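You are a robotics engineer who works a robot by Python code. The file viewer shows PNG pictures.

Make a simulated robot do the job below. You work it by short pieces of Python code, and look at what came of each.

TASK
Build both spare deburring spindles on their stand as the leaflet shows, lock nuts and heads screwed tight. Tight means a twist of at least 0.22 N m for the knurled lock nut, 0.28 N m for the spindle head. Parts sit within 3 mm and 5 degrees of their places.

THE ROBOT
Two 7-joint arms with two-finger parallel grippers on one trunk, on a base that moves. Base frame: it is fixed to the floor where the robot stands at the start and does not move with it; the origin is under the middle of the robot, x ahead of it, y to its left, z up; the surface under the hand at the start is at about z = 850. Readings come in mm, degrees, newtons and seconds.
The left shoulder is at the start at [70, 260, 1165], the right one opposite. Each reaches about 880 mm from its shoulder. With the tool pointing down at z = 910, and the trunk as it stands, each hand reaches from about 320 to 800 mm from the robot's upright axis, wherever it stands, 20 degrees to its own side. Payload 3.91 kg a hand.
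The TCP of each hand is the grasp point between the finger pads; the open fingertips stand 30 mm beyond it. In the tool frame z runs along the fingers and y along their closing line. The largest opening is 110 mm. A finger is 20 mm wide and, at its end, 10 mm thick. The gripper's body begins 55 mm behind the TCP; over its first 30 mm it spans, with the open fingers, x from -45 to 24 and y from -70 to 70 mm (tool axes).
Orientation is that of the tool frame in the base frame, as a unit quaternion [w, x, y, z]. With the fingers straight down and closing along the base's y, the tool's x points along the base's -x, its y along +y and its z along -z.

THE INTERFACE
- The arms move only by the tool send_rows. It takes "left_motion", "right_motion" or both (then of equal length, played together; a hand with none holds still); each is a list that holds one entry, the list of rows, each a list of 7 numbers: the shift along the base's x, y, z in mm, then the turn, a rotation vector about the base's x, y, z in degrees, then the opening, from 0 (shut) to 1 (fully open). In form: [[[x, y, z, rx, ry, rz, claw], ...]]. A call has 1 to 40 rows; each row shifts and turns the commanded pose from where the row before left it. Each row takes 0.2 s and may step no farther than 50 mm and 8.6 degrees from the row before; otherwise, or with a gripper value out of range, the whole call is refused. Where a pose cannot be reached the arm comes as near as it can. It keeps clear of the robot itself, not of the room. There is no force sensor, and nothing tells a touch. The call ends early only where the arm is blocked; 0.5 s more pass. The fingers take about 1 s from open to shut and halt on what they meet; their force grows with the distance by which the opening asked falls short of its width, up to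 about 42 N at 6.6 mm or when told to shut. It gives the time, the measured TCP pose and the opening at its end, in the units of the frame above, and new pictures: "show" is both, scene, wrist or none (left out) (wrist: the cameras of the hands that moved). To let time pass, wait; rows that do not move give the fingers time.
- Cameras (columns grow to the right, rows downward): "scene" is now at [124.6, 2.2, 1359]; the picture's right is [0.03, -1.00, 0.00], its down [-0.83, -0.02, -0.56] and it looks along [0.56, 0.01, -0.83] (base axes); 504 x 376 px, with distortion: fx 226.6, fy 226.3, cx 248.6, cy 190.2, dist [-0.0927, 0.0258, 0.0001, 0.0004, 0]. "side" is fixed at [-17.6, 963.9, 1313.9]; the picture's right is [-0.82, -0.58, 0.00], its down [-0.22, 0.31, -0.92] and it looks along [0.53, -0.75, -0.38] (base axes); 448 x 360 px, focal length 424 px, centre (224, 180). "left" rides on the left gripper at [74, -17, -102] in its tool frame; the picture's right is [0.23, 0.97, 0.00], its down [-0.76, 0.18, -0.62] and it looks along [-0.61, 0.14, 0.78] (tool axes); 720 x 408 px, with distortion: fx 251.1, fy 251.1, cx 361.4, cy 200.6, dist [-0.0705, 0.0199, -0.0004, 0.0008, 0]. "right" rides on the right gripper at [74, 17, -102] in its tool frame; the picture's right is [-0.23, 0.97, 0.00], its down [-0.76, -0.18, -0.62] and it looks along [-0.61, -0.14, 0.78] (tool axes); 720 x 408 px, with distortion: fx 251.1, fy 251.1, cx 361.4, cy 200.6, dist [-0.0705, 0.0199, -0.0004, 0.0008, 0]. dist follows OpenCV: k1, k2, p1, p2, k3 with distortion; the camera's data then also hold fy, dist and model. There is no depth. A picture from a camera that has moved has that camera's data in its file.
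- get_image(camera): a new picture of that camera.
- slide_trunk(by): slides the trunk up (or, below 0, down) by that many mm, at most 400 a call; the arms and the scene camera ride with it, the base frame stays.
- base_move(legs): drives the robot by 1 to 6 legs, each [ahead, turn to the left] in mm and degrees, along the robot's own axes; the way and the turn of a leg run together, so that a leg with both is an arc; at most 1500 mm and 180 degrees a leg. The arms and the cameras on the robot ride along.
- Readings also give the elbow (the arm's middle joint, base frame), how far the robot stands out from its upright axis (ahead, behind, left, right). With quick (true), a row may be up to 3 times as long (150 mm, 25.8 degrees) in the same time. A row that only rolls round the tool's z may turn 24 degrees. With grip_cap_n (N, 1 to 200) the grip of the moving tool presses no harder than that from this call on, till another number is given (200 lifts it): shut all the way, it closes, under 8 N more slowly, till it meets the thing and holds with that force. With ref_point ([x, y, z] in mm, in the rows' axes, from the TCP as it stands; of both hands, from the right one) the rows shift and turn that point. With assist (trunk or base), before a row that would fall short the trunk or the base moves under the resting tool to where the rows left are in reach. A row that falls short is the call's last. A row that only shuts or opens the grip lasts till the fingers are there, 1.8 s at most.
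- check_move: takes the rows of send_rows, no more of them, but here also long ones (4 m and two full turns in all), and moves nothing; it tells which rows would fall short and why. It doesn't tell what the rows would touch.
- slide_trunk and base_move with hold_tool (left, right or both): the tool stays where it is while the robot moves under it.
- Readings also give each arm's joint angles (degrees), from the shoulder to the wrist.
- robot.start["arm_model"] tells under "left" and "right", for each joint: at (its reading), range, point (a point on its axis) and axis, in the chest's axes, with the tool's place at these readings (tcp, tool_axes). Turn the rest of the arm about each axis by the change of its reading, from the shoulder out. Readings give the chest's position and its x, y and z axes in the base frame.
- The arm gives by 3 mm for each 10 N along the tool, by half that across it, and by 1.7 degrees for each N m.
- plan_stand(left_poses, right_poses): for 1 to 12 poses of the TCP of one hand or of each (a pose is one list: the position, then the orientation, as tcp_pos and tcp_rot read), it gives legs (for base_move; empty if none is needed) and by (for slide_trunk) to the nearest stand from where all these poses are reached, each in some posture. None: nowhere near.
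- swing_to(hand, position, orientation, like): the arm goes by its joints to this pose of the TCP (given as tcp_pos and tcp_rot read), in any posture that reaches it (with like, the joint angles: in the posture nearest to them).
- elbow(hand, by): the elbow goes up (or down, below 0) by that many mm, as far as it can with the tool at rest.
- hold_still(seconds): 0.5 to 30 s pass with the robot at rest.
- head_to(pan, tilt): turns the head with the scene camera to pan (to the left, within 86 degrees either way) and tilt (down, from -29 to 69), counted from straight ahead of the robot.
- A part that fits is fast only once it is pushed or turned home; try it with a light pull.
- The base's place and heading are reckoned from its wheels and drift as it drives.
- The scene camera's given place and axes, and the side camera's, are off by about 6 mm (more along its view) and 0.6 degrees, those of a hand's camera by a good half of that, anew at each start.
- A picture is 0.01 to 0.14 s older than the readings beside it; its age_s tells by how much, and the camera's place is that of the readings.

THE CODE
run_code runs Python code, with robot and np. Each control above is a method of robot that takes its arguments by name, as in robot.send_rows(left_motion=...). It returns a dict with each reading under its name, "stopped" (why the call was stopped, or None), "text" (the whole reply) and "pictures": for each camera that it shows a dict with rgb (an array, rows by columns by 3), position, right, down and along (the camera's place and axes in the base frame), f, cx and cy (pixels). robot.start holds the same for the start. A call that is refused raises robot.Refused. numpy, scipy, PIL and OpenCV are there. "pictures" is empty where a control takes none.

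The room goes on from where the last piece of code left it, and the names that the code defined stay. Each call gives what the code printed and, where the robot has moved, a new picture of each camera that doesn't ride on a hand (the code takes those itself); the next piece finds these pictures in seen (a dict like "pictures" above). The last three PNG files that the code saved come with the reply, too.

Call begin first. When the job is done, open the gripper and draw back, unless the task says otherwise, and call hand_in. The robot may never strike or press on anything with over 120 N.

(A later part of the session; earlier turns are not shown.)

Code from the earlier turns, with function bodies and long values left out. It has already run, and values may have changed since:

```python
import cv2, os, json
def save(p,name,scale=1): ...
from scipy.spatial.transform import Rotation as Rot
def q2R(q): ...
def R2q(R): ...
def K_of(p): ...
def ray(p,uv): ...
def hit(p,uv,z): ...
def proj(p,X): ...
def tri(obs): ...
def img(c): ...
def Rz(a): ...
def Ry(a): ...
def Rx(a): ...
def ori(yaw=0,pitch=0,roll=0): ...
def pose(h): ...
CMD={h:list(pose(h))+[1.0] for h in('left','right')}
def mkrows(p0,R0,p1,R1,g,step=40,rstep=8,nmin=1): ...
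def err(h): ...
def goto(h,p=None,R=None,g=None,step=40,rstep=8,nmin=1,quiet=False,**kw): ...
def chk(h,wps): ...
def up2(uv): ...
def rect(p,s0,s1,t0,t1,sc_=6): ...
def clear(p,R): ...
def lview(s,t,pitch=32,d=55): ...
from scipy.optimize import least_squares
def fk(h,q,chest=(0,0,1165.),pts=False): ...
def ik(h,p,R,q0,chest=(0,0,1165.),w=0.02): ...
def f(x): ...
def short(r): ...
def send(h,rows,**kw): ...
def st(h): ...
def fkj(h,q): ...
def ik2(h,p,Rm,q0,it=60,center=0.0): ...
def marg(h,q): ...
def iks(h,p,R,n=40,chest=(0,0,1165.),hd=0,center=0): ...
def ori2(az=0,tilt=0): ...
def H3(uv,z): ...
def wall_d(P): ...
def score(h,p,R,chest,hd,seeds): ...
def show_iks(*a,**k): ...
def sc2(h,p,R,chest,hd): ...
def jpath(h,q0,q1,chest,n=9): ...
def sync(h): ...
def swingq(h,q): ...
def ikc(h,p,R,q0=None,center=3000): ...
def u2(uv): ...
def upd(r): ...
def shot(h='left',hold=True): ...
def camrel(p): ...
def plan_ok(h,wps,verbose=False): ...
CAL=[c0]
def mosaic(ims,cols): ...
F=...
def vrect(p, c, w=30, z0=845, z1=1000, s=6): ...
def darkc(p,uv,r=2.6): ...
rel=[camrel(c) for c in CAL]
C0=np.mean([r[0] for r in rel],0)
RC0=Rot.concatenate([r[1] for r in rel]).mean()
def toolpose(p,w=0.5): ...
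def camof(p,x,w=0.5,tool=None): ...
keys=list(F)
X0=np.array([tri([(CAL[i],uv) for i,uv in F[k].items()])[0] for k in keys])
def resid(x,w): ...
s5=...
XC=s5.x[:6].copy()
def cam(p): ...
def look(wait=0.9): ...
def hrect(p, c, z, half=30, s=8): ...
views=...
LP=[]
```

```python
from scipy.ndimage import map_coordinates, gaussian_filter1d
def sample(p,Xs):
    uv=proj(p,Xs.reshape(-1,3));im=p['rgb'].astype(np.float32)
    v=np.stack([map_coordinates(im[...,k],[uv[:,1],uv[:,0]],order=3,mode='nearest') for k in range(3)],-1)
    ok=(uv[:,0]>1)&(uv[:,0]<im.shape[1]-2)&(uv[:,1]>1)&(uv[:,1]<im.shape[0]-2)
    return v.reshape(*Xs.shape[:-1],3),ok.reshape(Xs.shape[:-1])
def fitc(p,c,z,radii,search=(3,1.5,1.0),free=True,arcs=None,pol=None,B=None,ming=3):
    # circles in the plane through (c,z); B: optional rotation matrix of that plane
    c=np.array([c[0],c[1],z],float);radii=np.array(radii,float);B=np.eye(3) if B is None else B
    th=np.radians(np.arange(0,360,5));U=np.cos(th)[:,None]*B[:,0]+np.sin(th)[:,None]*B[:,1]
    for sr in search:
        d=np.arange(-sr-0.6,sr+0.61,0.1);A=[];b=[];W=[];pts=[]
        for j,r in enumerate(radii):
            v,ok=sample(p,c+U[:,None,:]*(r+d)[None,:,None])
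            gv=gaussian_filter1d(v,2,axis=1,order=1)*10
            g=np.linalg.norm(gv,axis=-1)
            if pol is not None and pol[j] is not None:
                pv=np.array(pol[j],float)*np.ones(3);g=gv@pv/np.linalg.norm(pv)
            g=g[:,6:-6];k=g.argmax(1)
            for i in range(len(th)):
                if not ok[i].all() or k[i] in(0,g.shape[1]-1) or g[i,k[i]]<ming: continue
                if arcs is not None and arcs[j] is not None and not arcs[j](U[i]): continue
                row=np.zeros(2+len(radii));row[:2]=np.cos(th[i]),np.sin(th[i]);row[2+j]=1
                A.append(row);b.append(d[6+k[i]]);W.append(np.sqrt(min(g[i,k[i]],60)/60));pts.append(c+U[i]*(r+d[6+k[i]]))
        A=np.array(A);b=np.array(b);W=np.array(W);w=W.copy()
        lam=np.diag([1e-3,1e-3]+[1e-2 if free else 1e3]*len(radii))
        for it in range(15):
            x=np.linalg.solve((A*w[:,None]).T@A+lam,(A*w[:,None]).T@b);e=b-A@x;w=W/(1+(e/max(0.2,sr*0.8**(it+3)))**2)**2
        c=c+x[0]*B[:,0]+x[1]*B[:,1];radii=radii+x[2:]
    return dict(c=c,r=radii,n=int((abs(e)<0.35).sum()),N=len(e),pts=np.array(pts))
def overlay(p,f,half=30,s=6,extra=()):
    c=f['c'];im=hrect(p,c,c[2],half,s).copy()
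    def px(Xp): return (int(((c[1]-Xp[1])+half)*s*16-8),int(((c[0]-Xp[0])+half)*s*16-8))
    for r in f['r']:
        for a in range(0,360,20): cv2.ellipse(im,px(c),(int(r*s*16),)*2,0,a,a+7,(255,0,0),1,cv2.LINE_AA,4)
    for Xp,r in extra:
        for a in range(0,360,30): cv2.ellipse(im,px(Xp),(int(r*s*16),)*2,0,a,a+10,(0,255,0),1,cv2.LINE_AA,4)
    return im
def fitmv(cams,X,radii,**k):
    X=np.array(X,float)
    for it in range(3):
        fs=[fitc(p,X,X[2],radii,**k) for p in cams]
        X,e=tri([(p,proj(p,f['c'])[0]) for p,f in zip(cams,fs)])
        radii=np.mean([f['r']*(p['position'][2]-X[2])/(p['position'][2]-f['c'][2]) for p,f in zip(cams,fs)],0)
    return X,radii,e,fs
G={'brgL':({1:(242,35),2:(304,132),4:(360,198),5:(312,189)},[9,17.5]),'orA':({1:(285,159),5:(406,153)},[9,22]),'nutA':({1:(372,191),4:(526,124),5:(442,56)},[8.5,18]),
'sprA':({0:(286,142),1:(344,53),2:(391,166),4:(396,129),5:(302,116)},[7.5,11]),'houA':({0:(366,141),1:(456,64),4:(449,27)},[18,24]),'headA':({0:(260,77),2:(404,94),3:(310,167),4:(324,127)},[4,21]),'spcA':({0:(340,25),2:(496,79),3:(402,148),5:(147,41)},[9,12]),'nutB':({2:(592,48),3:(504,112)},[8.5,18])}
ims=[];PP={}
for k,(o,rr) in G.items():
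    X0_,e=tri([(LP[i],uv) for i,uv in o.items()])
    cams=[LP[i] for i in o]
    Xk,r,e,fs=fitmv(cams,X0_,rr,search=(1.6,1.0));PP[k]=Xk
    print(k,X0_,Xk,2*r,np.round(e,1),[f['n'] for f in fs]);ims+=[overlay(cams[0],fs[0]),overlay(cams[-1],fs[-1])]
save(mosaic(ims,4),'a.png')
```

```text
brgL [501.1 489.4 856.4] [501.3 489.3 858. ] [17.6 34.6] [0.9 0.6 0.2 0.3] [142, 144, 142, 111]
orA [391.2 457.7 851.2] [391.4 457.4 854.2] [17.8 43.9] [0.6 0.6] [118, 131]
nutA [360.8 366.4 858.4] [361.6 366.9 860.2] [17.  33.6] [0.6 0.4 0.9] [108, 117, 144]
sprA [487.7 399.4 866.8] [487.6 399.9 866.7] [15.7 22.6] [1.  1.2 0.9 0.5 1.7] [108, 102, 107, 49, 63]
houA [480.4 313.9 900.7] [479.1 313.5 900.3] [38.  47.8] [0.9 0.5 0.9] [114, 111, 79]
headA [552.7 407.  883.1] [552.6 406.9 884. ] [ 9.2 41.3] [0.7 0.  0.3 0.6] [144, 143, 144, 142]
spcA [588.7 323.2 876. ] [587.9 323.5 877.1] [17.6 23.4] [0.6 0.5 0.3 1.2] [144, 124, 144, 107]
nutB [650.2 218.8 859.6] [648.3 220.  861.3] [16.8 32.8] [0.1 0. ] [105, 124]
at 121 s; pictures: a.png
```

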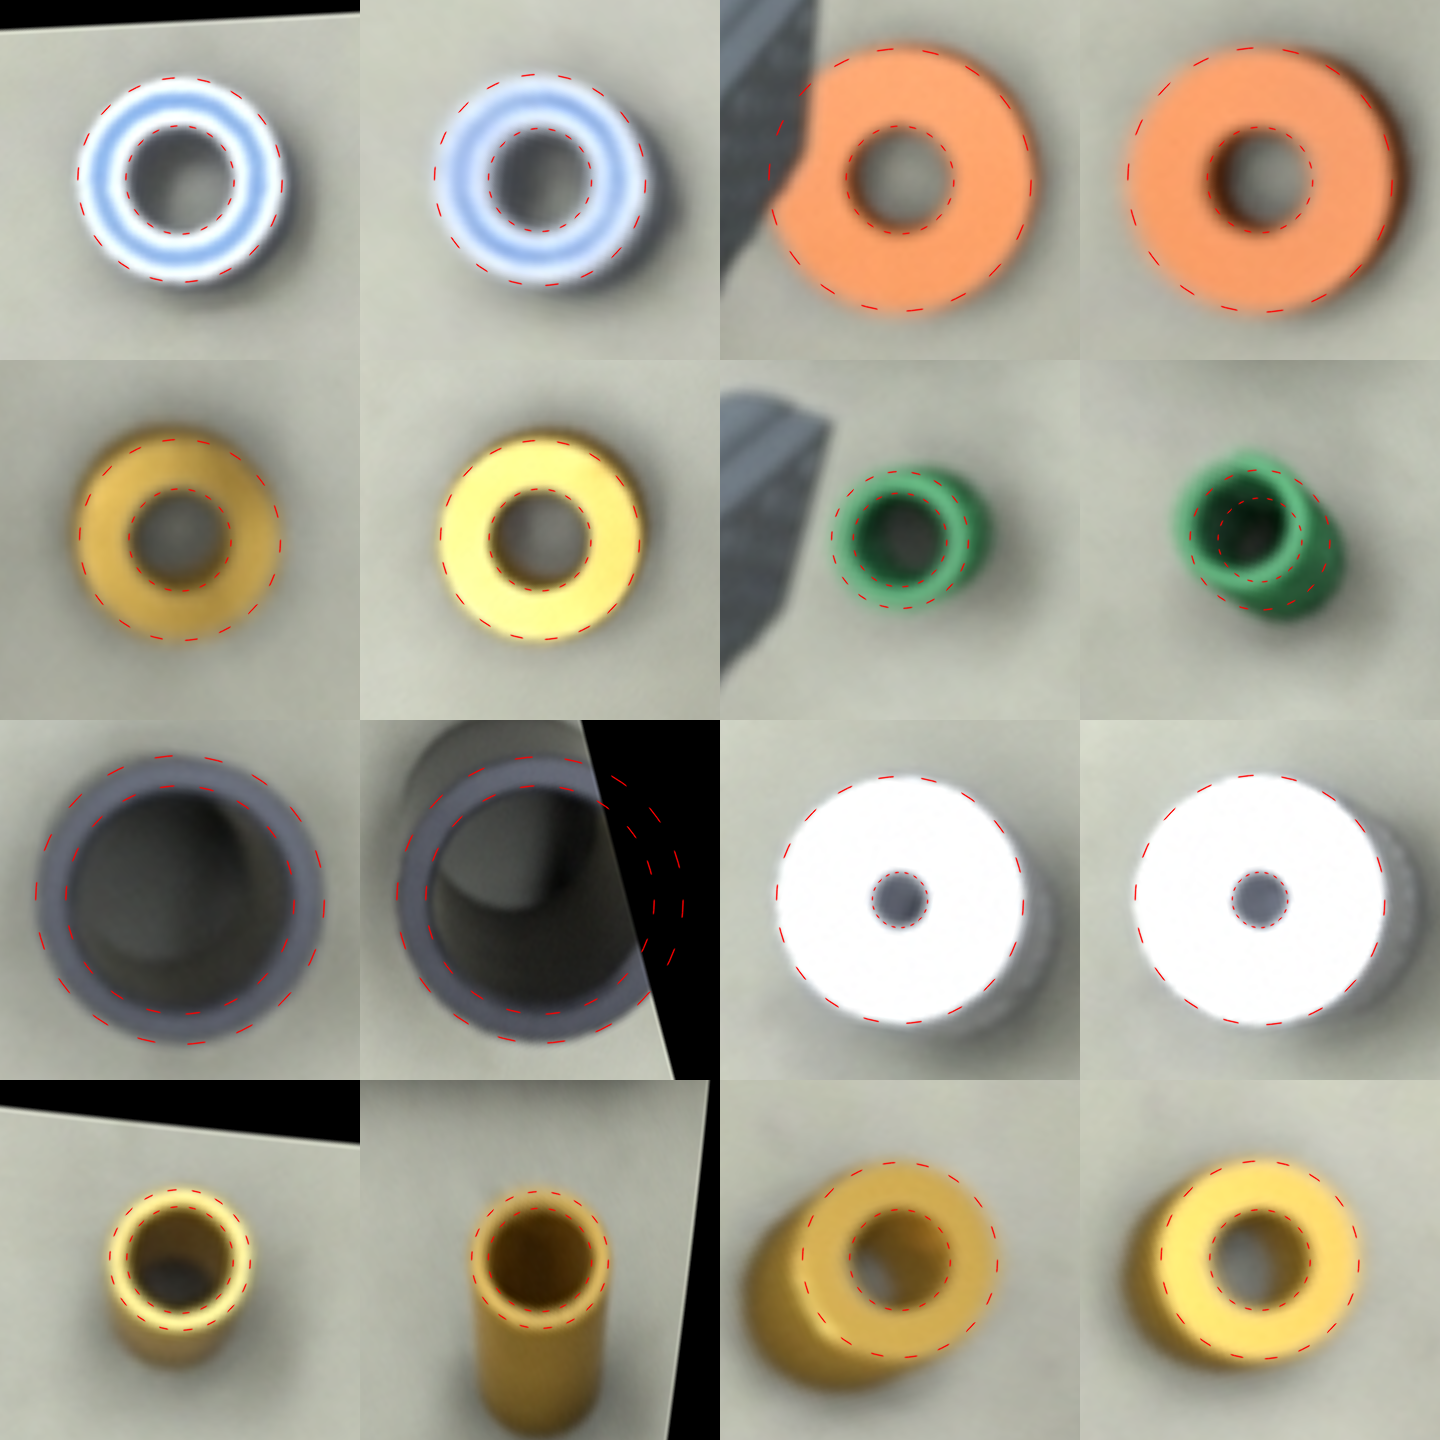

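```python
def toolcam(p): return camof(p,XC,tool=(np.zeros(3),Rot.identity()))
def padview(p,y,s=10):
    tc=toolcam(p);xx,zz=np.meshgrid(np.arange(-25,25,1/s),np.arange(-20,45,1/s))
    uv=proj(tc,np.stack([xx,np.full_like(xx,y),zz],-1).reshape(-1,3)).reshape(*xx.shape,2).astype(np.float32)
    im=cv2.remap(p['rgb'],uv[...,0],uv[...,1],cv2.INTER_CUBIC)
    for x in(-10,0,10): cv2.line(im,((x+25)*s,0),((x+25)*s,65*s),(255,0,0),1)
    for z in(0,20,30): cv2.line(im,(0,(z+20)*s),(50*s,(z+20)*s),(255,0,0),1)
    return im
save(mosaic([padview(LP[3],-55),padview(LP[3],55)],2),'a.png')
```

```text
at 121 s; pictures: a.png
```

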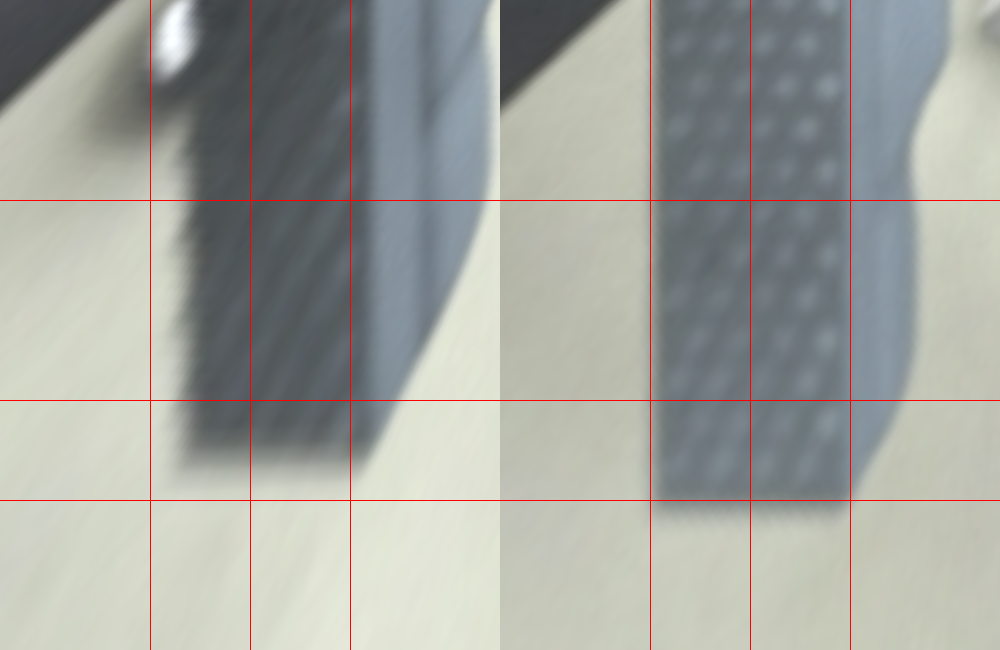

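```python
tc=toolcam(LP[3])
fobs=[((-10,-55.05,30),proj(tc,(-7,-55,26.6))[0]),((10,-55.05,30),proj(tc,(11.9,-55,26.6))[0]),((-10,55.05,30),proj(tc,(-9.6,55,30.8))[0]),((10,55.05,30),proj(tc,(10,55,30.8))[0])]
ALL=CAL+LP;F2={k:dict(F[k]) for k in['sFL','sNL','sFR','sNR','tL','tR']}
for k in['brgL','nutA','houA','headA','spcA','orA','nutB']:
    o,rr=G[k];F2[k]={len(CAL)+i:proj(LP[i],fitc(LP[i],PP[k],PP[k][2],rr,search=(1.6,1))['c'])[0] for i in o}
RAW=[]
for c in ALL:
    RAW.append((c['T'],c['R']) if 'T' in c else toolpose(c))
keys2=list(F2);X02=np.array([tri([(camof(ALL[i],XC,tool=RAW[i]),uv) for i,uv in F2[k].items()])[0] for k in keys2]);nv=len(ALL)
def resid2(x,wf):
    D=x[6:6+6*nv].reshape(-1,6);Xs=x[6+6*nv:].reshape(-1,3)
    cams=[camof(c,x,tool=(T+d[:3],Rot.from_rotvec(d[3:],degrees=True)*R)) for c,(T,R),d in zip(ALL,RAW,D)];o=[]
    for k,Xk in zip(keys2,Xs):
        for i,uv in F2[k].items(): o.append((proj(cams[i],Xk)[0]-uv)/(0.8 if k[0]=='t' else 0.35))
    t_=camof(CAL[0],x,tool=(np.zeros(3),Rot.identity()))
    for Xf,uv in fobs: o.append((proj(t_,Xf)[0]-uv)*wf)
    return np.r_[np.ravel(o),x[:3]/3,x[3:6]/0.3,(D/[.45,.45,.45,.08,.08,.08]).ravel()]
for wf in(0,1.3):
    s=least_squares(resid2,np.r_[XC,np.zeros(6*nv),X02.ravel()],args=(wf,),loss='soft_l1',max_nfev=12)
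    Cv=np.linalg.inv(s.jac.T@s.jac)
    print(wf,np.round(s.x[:6],2).tolist(),np.round(np.sqrt(np.diag(Cv))[:6],2).tolist(),s.cost,np.round(np.std(s.x[6:6+6*nv].reshape(-1,6),0),2).tolist())
    print({k:np.round(v,1).tolist() for k,v in zip(keys2,s.x[6+6*nv:].reshape(-1,3))})
```

```text
0 [-1.18, -1.24, -0.37, -0.13, 0.07, -0.18] [0.6, 0.43, 1.0, 0.11, 0.1, 0.12] 27.55368797970279 [0.37, 0.24, 0.17, 0.03, 0.02, 0.01]
{'sFL': [443.8, 180.3, 865.9], 'sNL': [367.1, 192.0, 867.2], 'sFR': [405.8, -54.1, 866.9], 'sNR': [328.9, -42.0, 866.3], 'tL': [397.6, 138.0, 995.1], 'tR': [375.0, 0.1, 992.5], 'brgL': [501.6, 489.4, 858.6], 'nutA': [361.7, 366.7, 860.9], 'houA': [479.2, 313.8, 902.8], 'headA': [552.4, 407.0, 884.3], 'spcA': [587.6, 323.6, 878.0], 'orA': [391.6, 457.4, 855.0], 'nutB': [648.5, 218.9, 860.7]}
1.3 [-1.68, -0.89, -0.06, -0.06, 0.03, -0.2] [0.44, 0.39, 0.57, 0.09, 0.09, 0.11] 31.463243809485725 [0.38, 0.25, 0.17, 0.03, 0.02, 0.01]
{'sFL': [443.7, 180.1, 866.0], 'sNL': [367.1, 191.7, 867.4], 'sFR': [405.8, -53.9, 866.8], 'sNR': [328.9, -41.9, 866.2], 'tL': [397.6, 137.8, 995.3], 'tR': [375.0, 0.4, 992.6], 'brgL': [501.5, 489.2, 858.5], 'nutA': [361.9, 366.8, 860.9], 'houA': [479.1, 314.0, 902.7], 'headA': [552.3, 407.0, 884.3], 'spcA': [587.4, 323.7, 877.9], 'orA': [391.7, 457.2, 855.0], 'nutB': [648.3, 219.2, 860.7]}
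at 121 s; pictures: none, as the robot has not moved
```

```python
XC=s.x[:6].copy();D=s.x[6:6+6*nv].reshape(-1,6)
CB=[camof(c,XC,tool=(T+d[:3],Rot.from_rotvec(d[3:],degrees=True)*R)) for c,(T,R),d in zip(ALL,RAW,D)]
for k,v in zip(keys2,s.x[6+6*nv:].reshape(-1,3)): PP[k]=v
ims=[]
for k,idx in[('tL',[0,1,3,5,7,8,9,10,13,15]),('tR',[1,2,4,6,7,11,12,13])]:
    cams=[CB[i] for i in idx]
    Xk,r,e,fs=fitmv(cams,np.r_[PP[k][:2],878],[27],search=(2,1));print(k,Xk,2*r,np.round(e,1),[f['n'] for f in fs]);PP['fl'+k[1]]=Xk
    ims+=[overlay(cams[j],fs[j],half=36,s=5) for j in(0,2,4,-1)]
save(mosaic(ims,4),'a.png')
save(mosaic([vrect(CB[i],PP[k],z0=850,z1=1010) for i,k in[(9,'flL'),(14,'flL'),(15,'flL'),(13,'flR')]],4),'b.png')
```

```text
tL [397.6 138.7 877.5] [54.3] [0.3 0.3 0.4 0.1 0.4 0.2 0.3 0.5 0.2 0.4] [62, 57, 62, 63, 55, 63, 61, 60, 65, 49]
tR [375.6   1.1 877.9] [54.2] [0.1 0.5 0.5 0.3 0.2 0.2 0.1 0.3] [65, 48, 54, 58, 64, 68, 61, 55]
at 121 s; pictures: a.png, b.png
```

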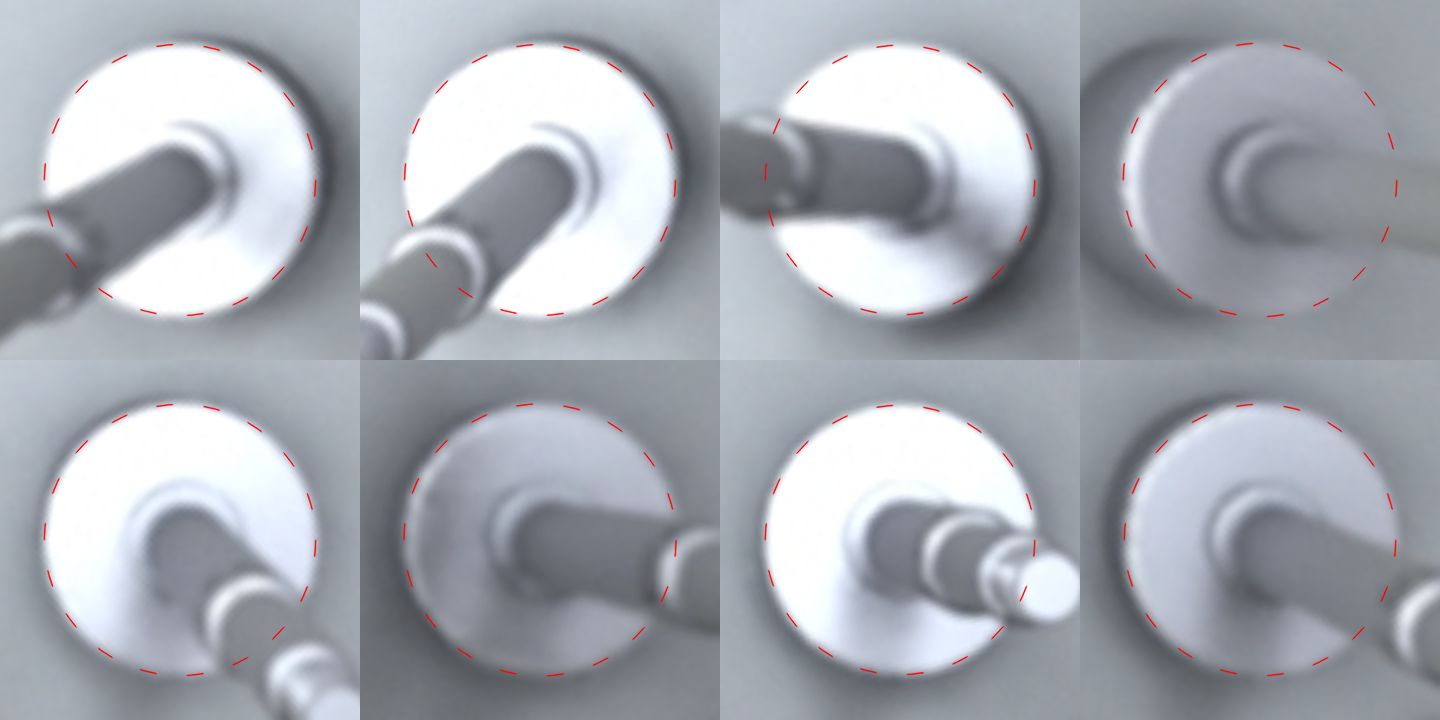

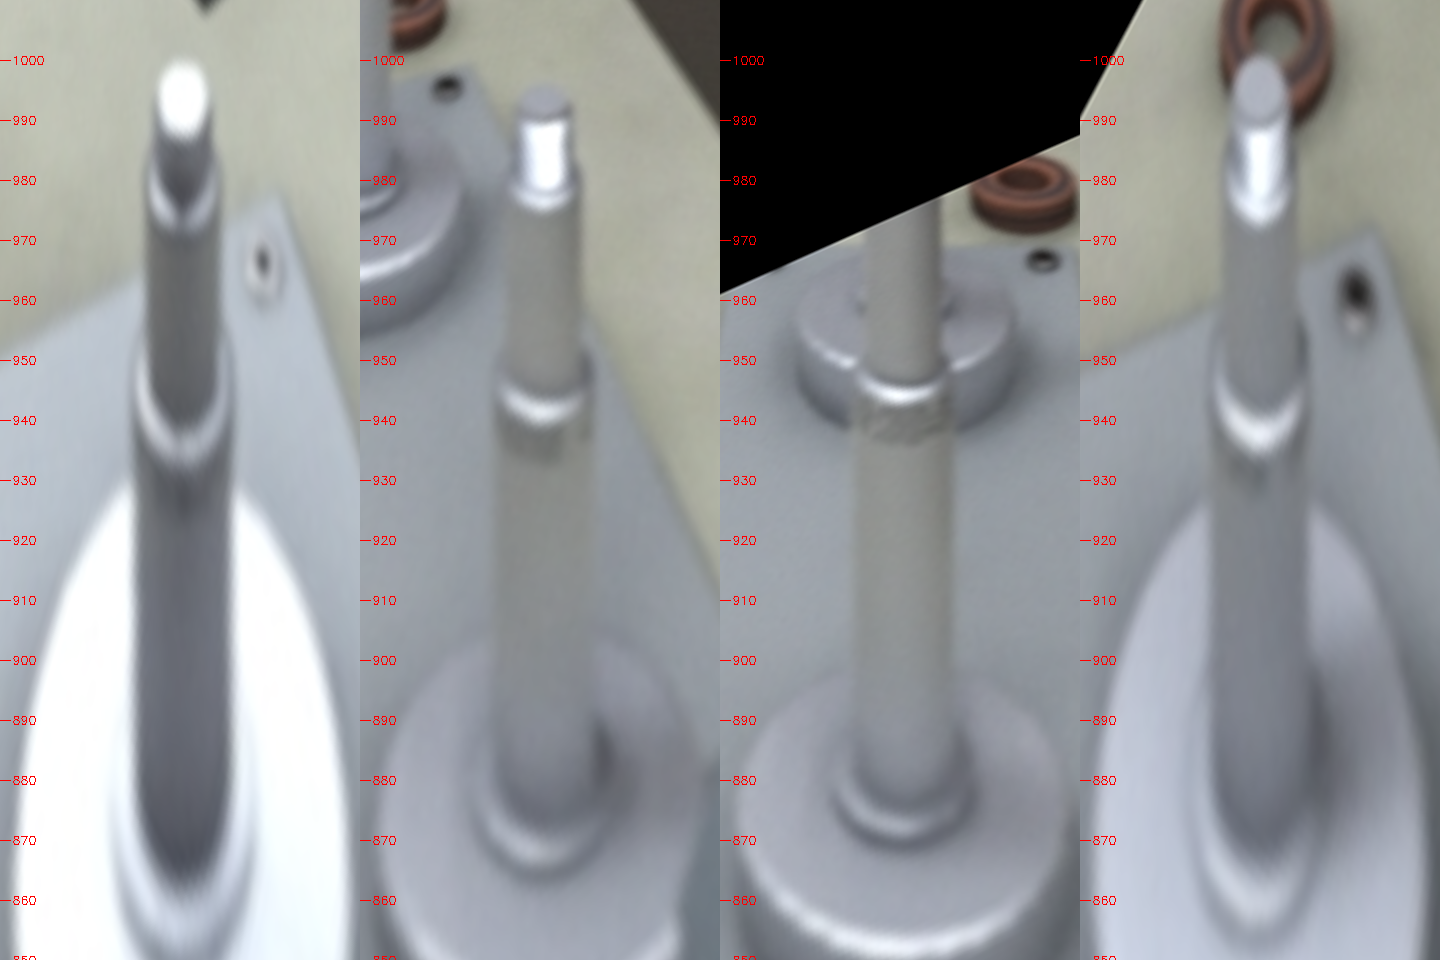

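```python
print(tri([(CB[6],(88,209)),(CB[9],(673,191.5)),(CB[15],(153,194.5)),(CB[19],(435.5,238))]))
print(tri([(CB[0],(213,41)),(CB[1],(198,125)),(CB[12],(170,110)),(CB[13],(231,123)),(CB[14],(472,52)),(CB[16],(581,144)),(CB[17],(503,198))]))
SH={'L':np.array([397.6,138.5]),'R':np.array([375.5,0.9])}
def dirv(az): return np.array([np.cos(np.radians(az)),np.sin(np.radians(az)),0])
def grip_pose(c,zlow,az,tilt,ahead=2.0):
    # lowest pad corner at height zlow; the part's axis `ahead` mm in front of that corner (upright: pad middle)
    R=ori2(az,tilt)
    if tilt==0: return np.array([c[0],c[1],zlow+30.]),R
    return np.array([c[0],c[1],zlow])-ahead*dirv(az)-R.apply([-10,0,30]),R
p,R=grip_pose(PP['brgL'],851.5,10,30);print(p)
print(plan_ok('left',[((460,450,1000),ori2(-50,15)),(p+[0,0,90],R),(p,R)],True))
goto('left',(460,450,1000),ori2(-50,15));goto('left',p+[0,0,90],R,g=0.5);goto('left',p+[0,0,25],R,step=20)
c=look();f=fitc(c,PP['brgL'],858.5,[8.8,17.3]);print(f['c'],f['r']*2,f['n'],c['T']-CMD['left'][0])
save(c,'a.png',2)
```

```text
(array([351.7, 599.4, 849.7]), [0.8072231743782583, 1.4881781801558125, 1.4995319970986694, 1.4539393248861063])
(array([557. , 179.5, 850.1]), [1.7317612737626709, 0.9145981197199495, 1.2493138915814843, 1.3262342915667311, 0.7277368719774442, 1.4969865820615873, 0.7391666109753883])
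[493.3 487.8 882.5]
[ 460  450 1000] 25 [  85   71 -102  106  -59   -2 -107]
[493. 488. 972.] 34 [ 60  74 -83 110 -46 -33 -58]
[493. 488. 882.] 45 [ 46  68 -81  99 -29 -34 -70]
19.5847170950359
left t 122.9 p [460.9 448.8 999.6] err [ 0.9 -1.2 -0.4] [-0.2  0.2  0.2] gap 110.1 J [  97   70 -119  106  -53    0 -105] elb [ 227  604 1351] cz 1347.4
left t 125.0 p [494.8 487.  973.8] err [ 1.5 -0.8  1.3] [-0.4  0.2  0.1] gap 55.2 J [  84   72 -116  110  -37  -31  -54] elb [ 213  610 1326] cz 1351.6
left t 126.4 p [493.5 485.7 909.7] err [ 0.2 -2.1  2.2] [-0.3  0.2  0. ] gap 55.2 J [  75   68 -117  102  -24  -32  -59] elb [ 230  600 1292] cz 1351.6
[501.2 489.2 858.5] [22.4 31.7] 51 [ 0.1 -1.6  1.8]
at 127 s; pictures: scene, side, a.png
```

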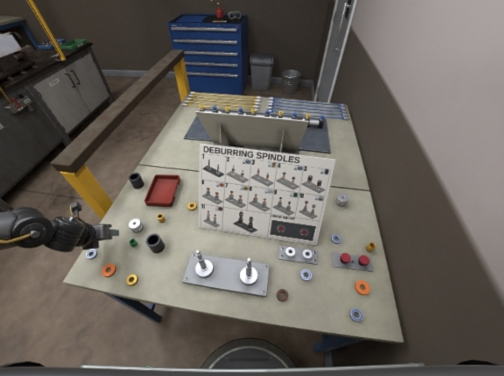

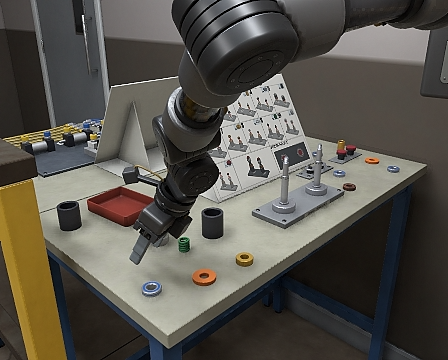

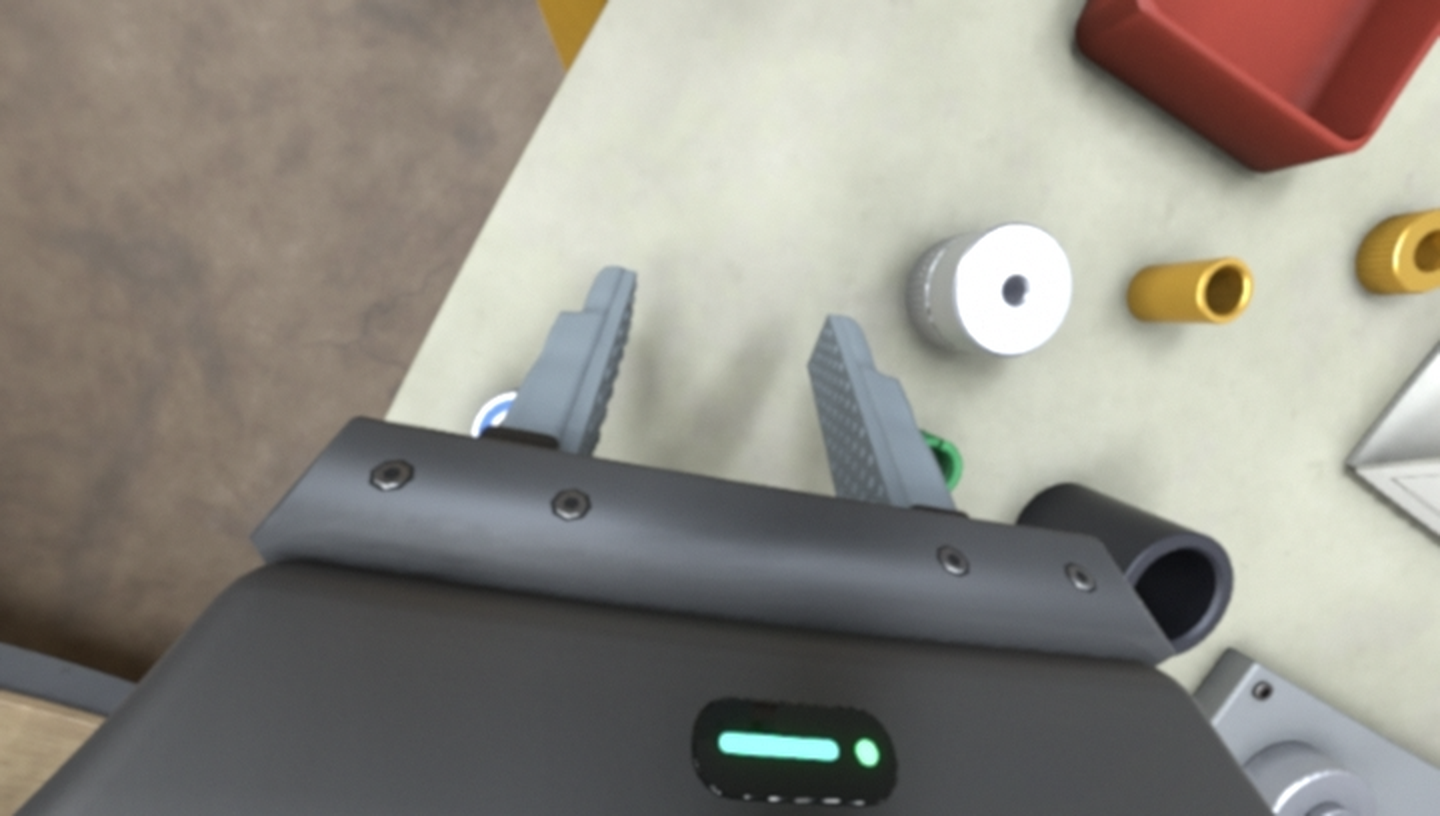

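```python
print(hit(c,(252,210),858.5),hit(seen['scene'],(91,255),858),hit(seen['side'],(152,288),858))
goto('left',p+[-40,20,100],R)
c=look();save(c,'a.png',2)
```

```text
[449.3 545.6 858.5] [431.5 529.8 858. ] [437.4 538.9 858. ]
left t 128.5 p [455.  506.3 984.6] err [ 1.7 -1.5  2.1] [-0.3  0.2  0. ] gap 55.2 J [  83   80 -113  115  -37  -31  -58] elb [ 165  625 1330] cz 1351.6
at 129 s; pictures: scene, side, a.png
```

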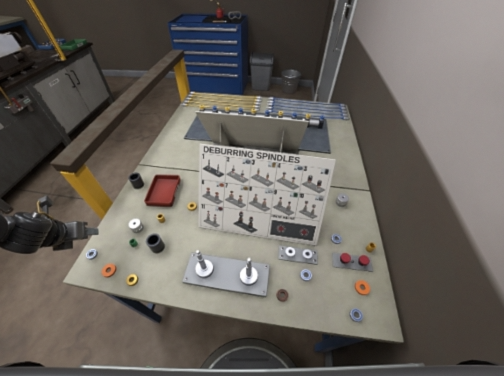

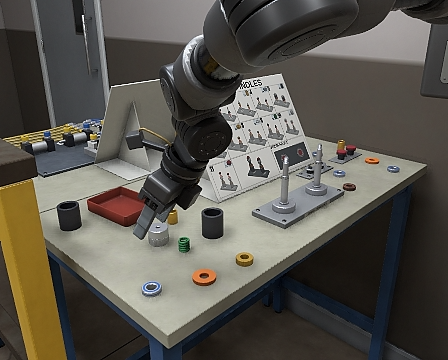

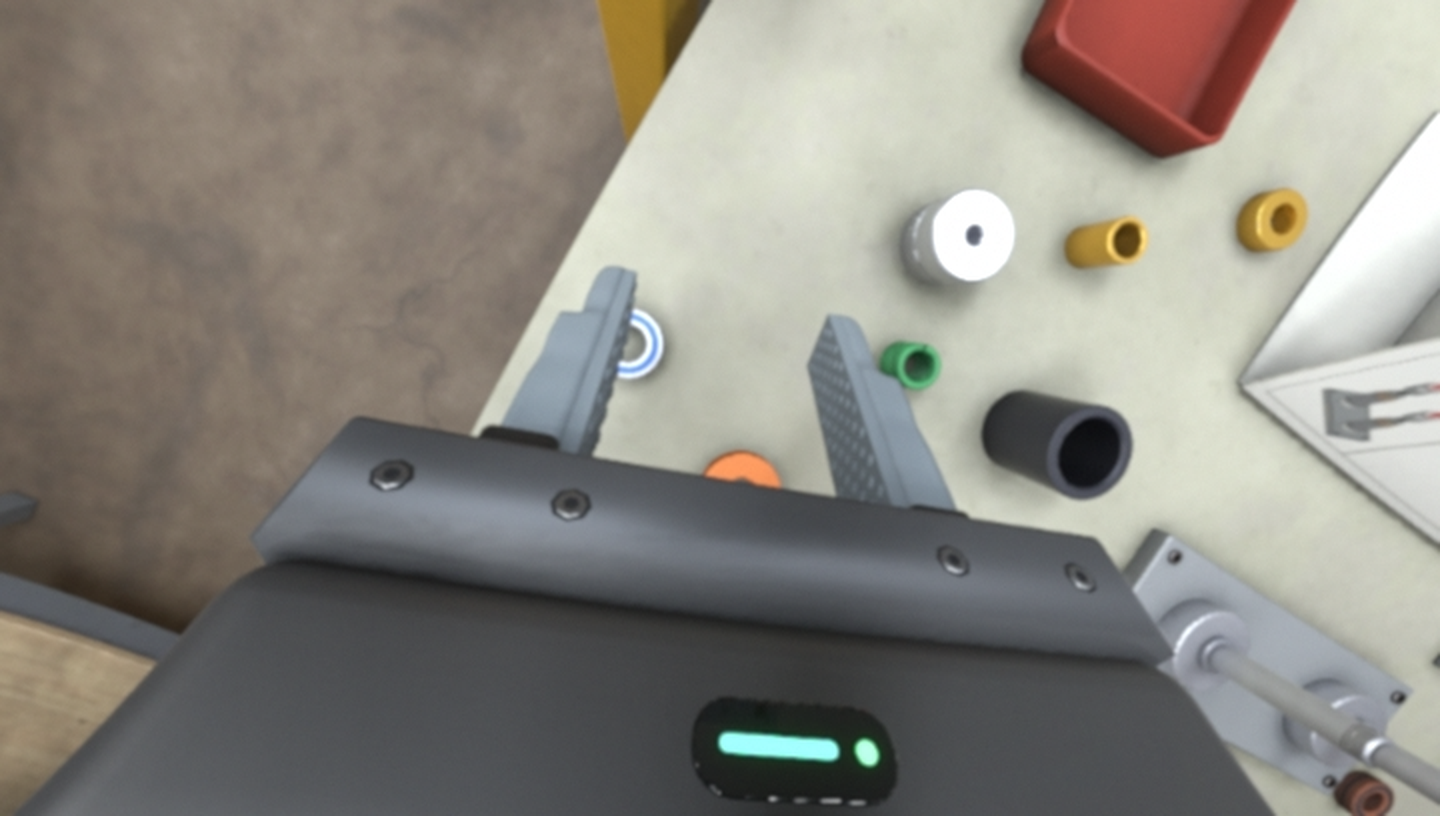

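```python
b=hit(c,(315,172),858.5);print(b)
p,R=grip_pose(b,851.5,35,30)
print(plan_ok('left',[(p+[0,0,70],R),(p,R)],True))
goto('left',p+[0,0,70],R);goto('left',p+[0,0,25],R,step=20)
c=look();f=fitc(c,b,858.5,[8.8,17.3],search=(2,1.2,0.8));print(f['c'],f['r']*2,f['n'],c['T']-CMD['left'][0])
save(c,'a.png',2);save(overlay(c,f),'b.png')
```

```text
[444.7 537.1 858.5]
[438. 532. 952.] 32 [ 66  76 -97 112 -48 -44 -30]
[438. 532. 882.] 41 [ 49  71 -90 103 -33 -45 -41]
31.93297267766627
left t 130.6 p [437.8 531.4 953.2] err [-0.1 -1.   0.7] [-0.5 -0.  -0.1] gap 55.2 J [  82   74 -117  113  -44  -42  -27] elb [ 195  617 1320] cz 1351.2
left t 131.6 p [439.1 531.5 908.3] err [ 1.2 -0.9  0.8] [-0.2  0.2  0. ] gap 55.2 J [  75   71 -118  107  -34  -43  -32] elb [ 208  608 1298] cz 1351.2
[445.1 537.8 858.5] [18.3 33.8] 138 [ 1.7 -1.9  1.2]
at 133 s; pictures: scene, side, a.png, b.png
```

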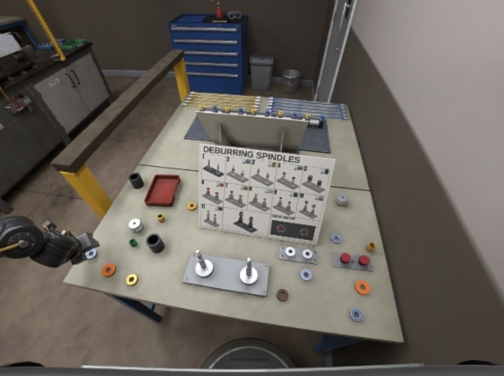

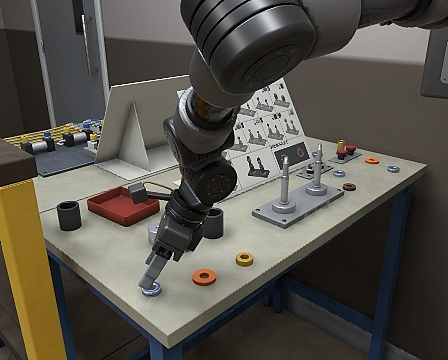

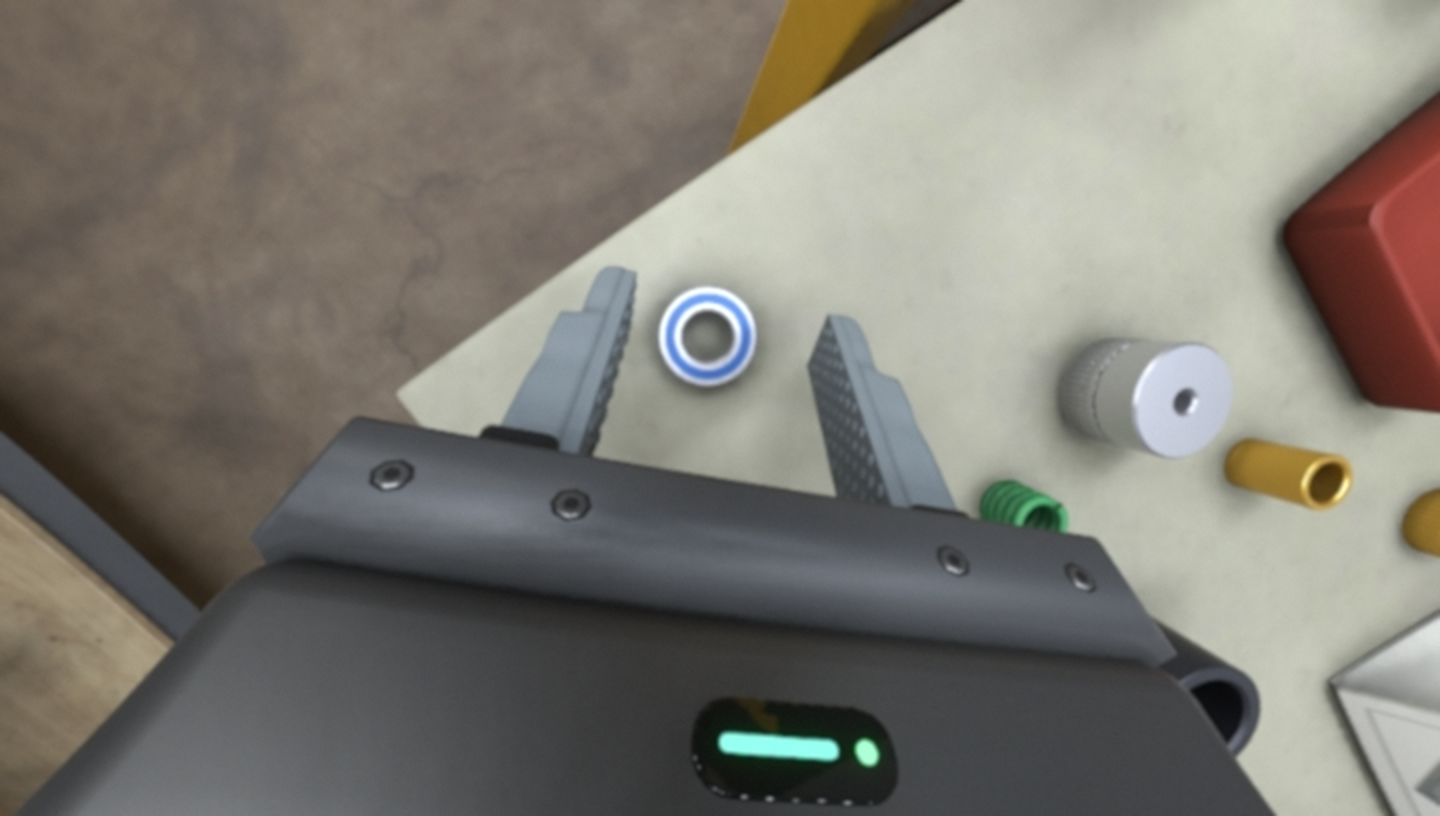

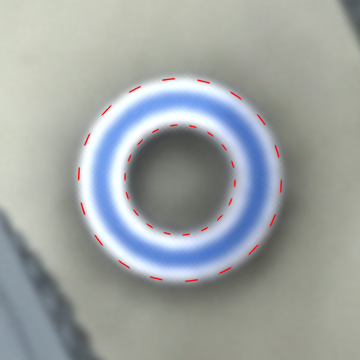

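```python
def rel(d,R=None,g=None,step=10,**k): return goto('left',CMD['left'][0]+np.array(d,float),R,g,step=step,**k)
def lowz(c): return min((c['T']+c['R'].apply([x,0,30]))[2] for x in(-10,10))
p,R=grip_pose(f['c'],851.2,35,30)
rel(p-c['T'],step=8)
c=look();f=fitc(c,f['c'],858.5,[9.1,16.9],search=(2,1.2,0.8));print(f['c'],f['r']*2,f['n'],c['T']-CMD['left'][0],'low',lowz(c))
p,R=grip_pose(f['c'],851.2,35,30);print('still to go',p-c['T'])
save(c,'a.png',2)
```

```text
left t 133.8 p [437.  533.5 882.1] err [ 0.5 -1.5  1.1] [-0.4  0.1 -0.1] gap 55.2 J [  74   69 -122  104  -28  -42  -33] elb [ 218  605 1286] cz 1347.7
[444.5 538.4 858.5] [18.6 34. ] 140 [ 1.  -1.2  1.5] low 851.5113440235052
still to go [ 0.2 -0.2 -0.3]
at 135 s; pictures: scene, side, a.png
```

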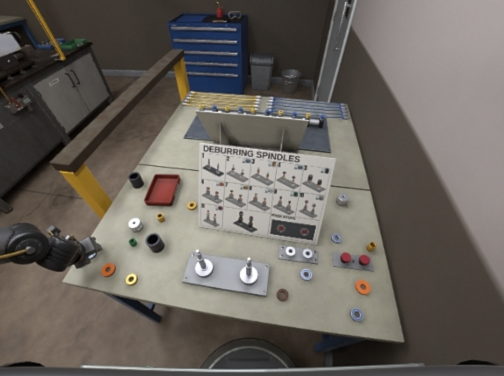

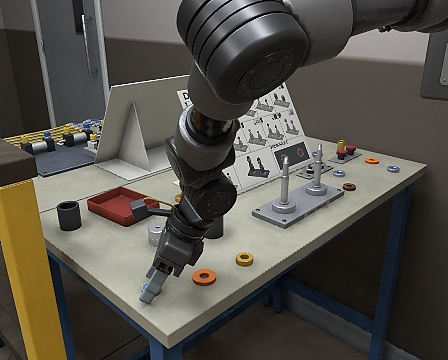

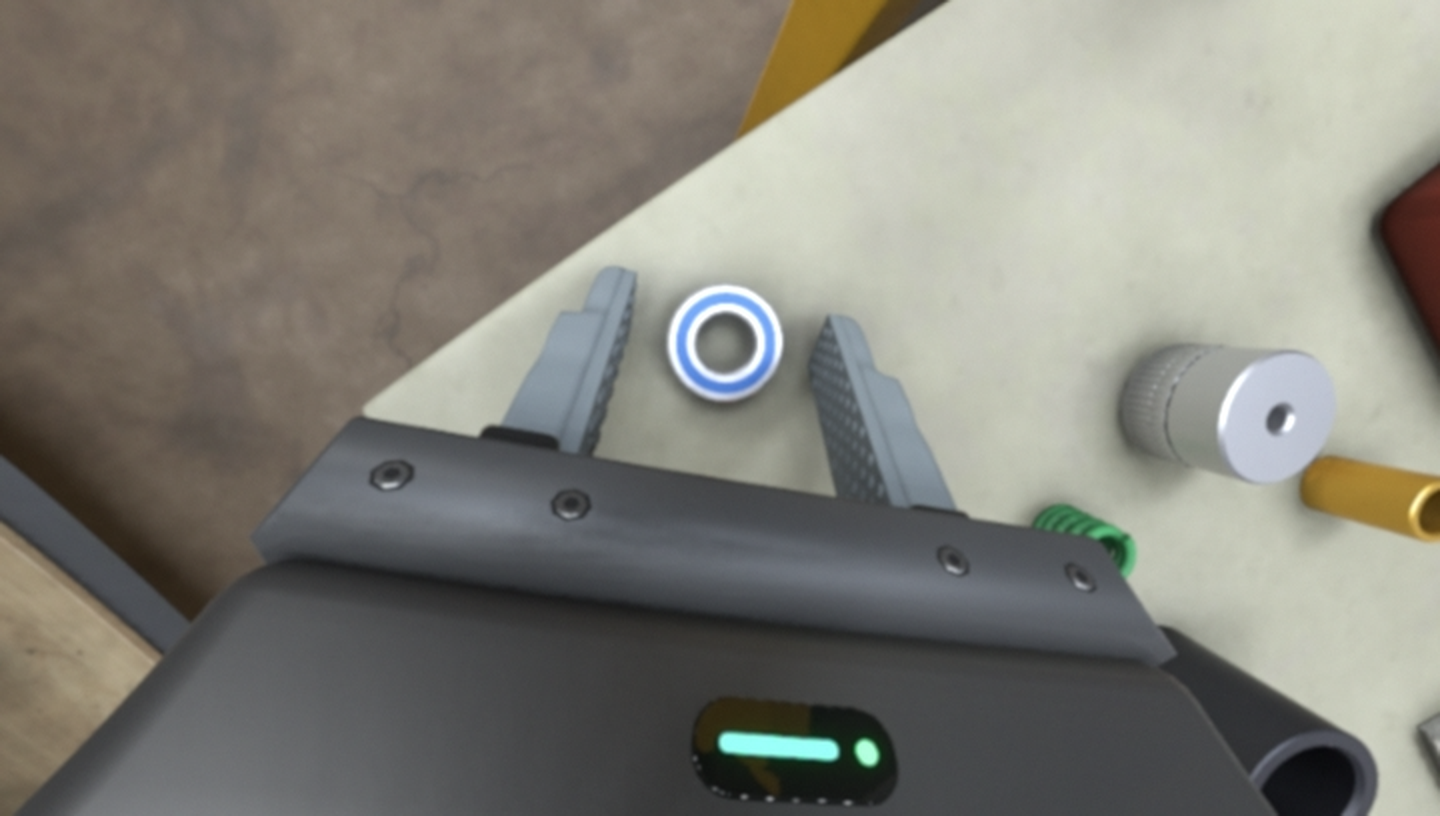

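```python
def grip(g,cap=None):
    kw={} if cap is None else dict(grip_cap_n=cap)
    r=send('left',[[0,0,0,0,0,0,g],[0,0,0,0,0,0,g]],**kw);print('gap',r['left_finger_gap']);return r
grip(40/110);grip(0,30)
c=look(0.5);f=fitc(c,f['c'],858.5,[9.1,16.9],search=(2,1.2,0.8));HT=c['R'].inv().apply(f['c']-c['T']);print('in tool',HT,f['r']*2,f['n'])
rel([0,0,15],step=5,quiet=True);rel([0,0,70],step=25)
c2=look();X_=c2['T']+c2['R'].apply(HT);f2=fitc(c2,X_,X_[2],f['r'],search=(2,1.2,0.8));print('in tool',c2['R'].inv().apply(f2['c']-c2['T']),f2['r']*2,f2['n'],c2['gap'])
save(np.hstack([overlay(c,f),overlay(c2,f2)]),'a.png')
```

```text
gap 40.3
gap 33.4
in tool [-5.1 -0.4 24.8] [18.5 33.9] 128
left t 138.9 p [437.4 532.4 967.1] err [ 0.9 -2.6  1.1] [-0.1 -0.1  0.1] gap 33.3 J [  84   76 -116  115  -49  -42  -25] elb [ 191  620 1321] cz 1347.6
in tool [-5.  -0.4 24.9] [19.  33.2] 135 33.3
at 140 s; pictures: scene, side, a.png
```

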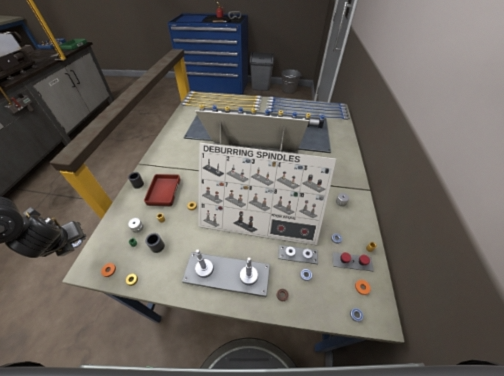

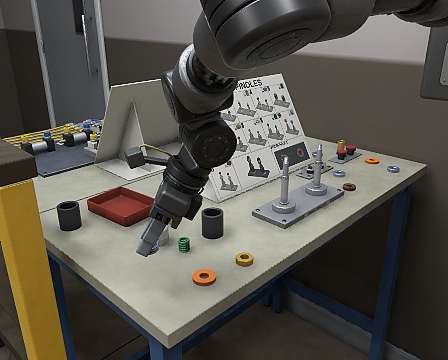

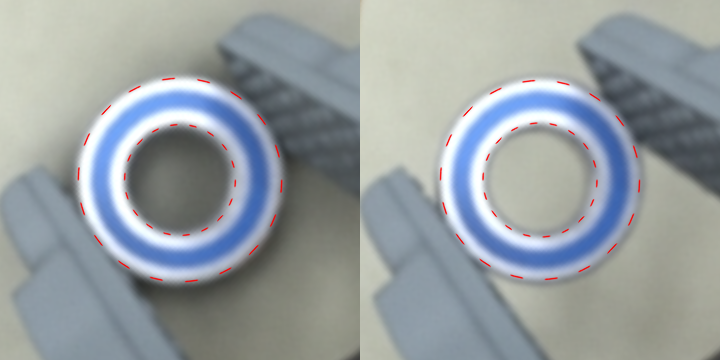

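```python
def over(xy,ztop,az,tilt):
    R=ori2(az,tilt);return np.array([xy[0],xy[1],ztop])-R.apply(HT),R
for sh in 'LR':
  for az in(-100,-80,-60,-40,-20,0,20):
    o=[]
    for z in(1020,950,888):
        p,R=over(SH[sh],z,az,30);q,e,P=ikc('left',p,R,[100,20,-110,130,-50,-20,-40]);o.append((round(marg('left',q)) if e<1 else -99,np.round(q).astype(int).tolist()))
    print(sh,az,[x[0] for x in o],o[0][1],o[2][1])
```

```text
L -100 [19, 25, 33] [88, 43, -105, 125, -49, 0, -111] [70, 40, -107, 111, -42, -6, -129]
L -80 [12, 19, 27] [87, 45, -104, 132, -48, -14, -91] [65, 44, -103, 117, -38, -21, -113]
L -60 [5, 13, 22] [88, 42, -108, 139, -50, -30, -66] [61, 44, -101, 122, -36, -37, -96]
L -40 [1, 9, 18] [95, 30, -118, 143, -56, -45, -28] [60, 40, -103, 126, -40, -53, -73]
L -20 [0, 8, 17] [112, -1, -145, 144, -44, -53, 17] [71, 25, -117, 127, -60, -64, -19]
L 0 [0, 0, 0] [107, -9, -135, 144, -73, -42, 62] [79, 2, -132, 124, -84, -57, 45]
L 20 [5, 0, 0] [107, -12, -131, 139, -77, -27, 80] [82, -8, -137, 120, -84, -43, 71]
R -100 [21, 28, 36] [88, 21, -105, 123, -47, -9, -94] [69, 20, -107, 108, -43, -16, -114]
R -80 [15, 22, 30] [89, 19, -107, 129, -49, -24, -70] [66, 22, -105, 114, -42, -32, -97]
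R -60 [11, 18, 26] [93, 10, -112, 133, -53, -37, -38] [64, 19, -105, 118, -46, -47, -74]
R -40 [9, 17, 25] [102, -5, -121, 135, -61, -43, 4] [69, 9, -113, 118, -59, -58, -33]
R -20 [4, 4, 1] [108, -19, -124, 133, -68, -37, 41] [72, -6, -119, 115, -83, -56, 19]
R 0 [0, 0, 0] [104, -23, -119, 128, -82, -25, 63] [79, -20, -129, 110, -84, -43, 52]
R 20 [-99, -99, -99] [103, -23, -116, 121, -84, -14, 74] [81, -23, -128, 104, -84, -31, 66]
at 140 s; pictures: none, as the robot has not moved
```

```python
p,R=over(SH['L'],1030,-80,30)
wp=[((460,470,1050),ori2(0,30)),((450,330,1070),ori2(-60,30)),(p+[0,0,15],R)]
print(plan_ok('left',wp,True))
for w in wp: goto('left',*w,step=30,rstep=6)
p,R=over(SH['L'],1009,-80,30);goto('left',p,R,step=10)
c=look();save(c,'a.png',2)
def held(c,radii,search=(1.5,1.0,0.7),**k):
    X_=c['T']+c['R'].apply(HT);return fitc(c,X_,X_[2],radii,search=search,**k)
f=held(c,[9.2,16.9]);ft=fitc(c,SH['L'],993.5,[4.5],search=(2.5,1.2,0.8));print(f['c'],f['r'],f['n'],ft['c'],ft['r'],ft['n'],c['T']-CMD['left'][0])
save(np.hstack([overlay(c,f,s=10),overlay(c,ft,s=10)]),'b.png')
```

```text
[ 460  470 1050] 22 [ 82  81 -96 122 -54 -27 -57]
[ 450  330 1070] 21 [  79   71  -87  123  -56   -1 -101]
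[ 396.  146. 1069.] 10 [  89   45 -101  134  -52  -12  -87]
9.542469968829607
left t 141.6 p [ 462.3  469.9 1051.6] err [ 2.3 -0.1  1.6] [-0.   0.1  0. ] gap 33.3 J [  96   80 -112  122  -51  -26  -56] elb [ 163  628 1346] cz 1348.3
left t 144.2 p [ 451.3  328.7 1070.9] err [ 1.3 -1.3  0.9] [0.2 0.1 0.1] gap 33.3 J [  95   70 -108  123  -48   -1 -100] elb [ 229  604 1356] cz 1352.2
left t 146.1 p [ 397.1  144.7 1071. ] err [ 1.3 -1.6  2. ] [0.2 0.  0.1] gap 33.3 J [  93   44 -107  134  -47  -12  -87] elb [ 362  504 1355] cz 1352.0
left t 147.4 p [ 397.8  146.1 1033.5] err [ 2.  -0.2  0.5] [0.2 0.1 0.2] gap 33.3 J [  88   44 -110  131  -44  -15  -92] elb [ 363  499 1329] cz 1349.4
[ 399.6  138.7 1009.5] [ 9.4 16.7] 138 [398.2 139.  993.5] [4.] 70 [1.8 0.1 0.5]
at 148 s; pictures: scene, side, a.png, b.png
```

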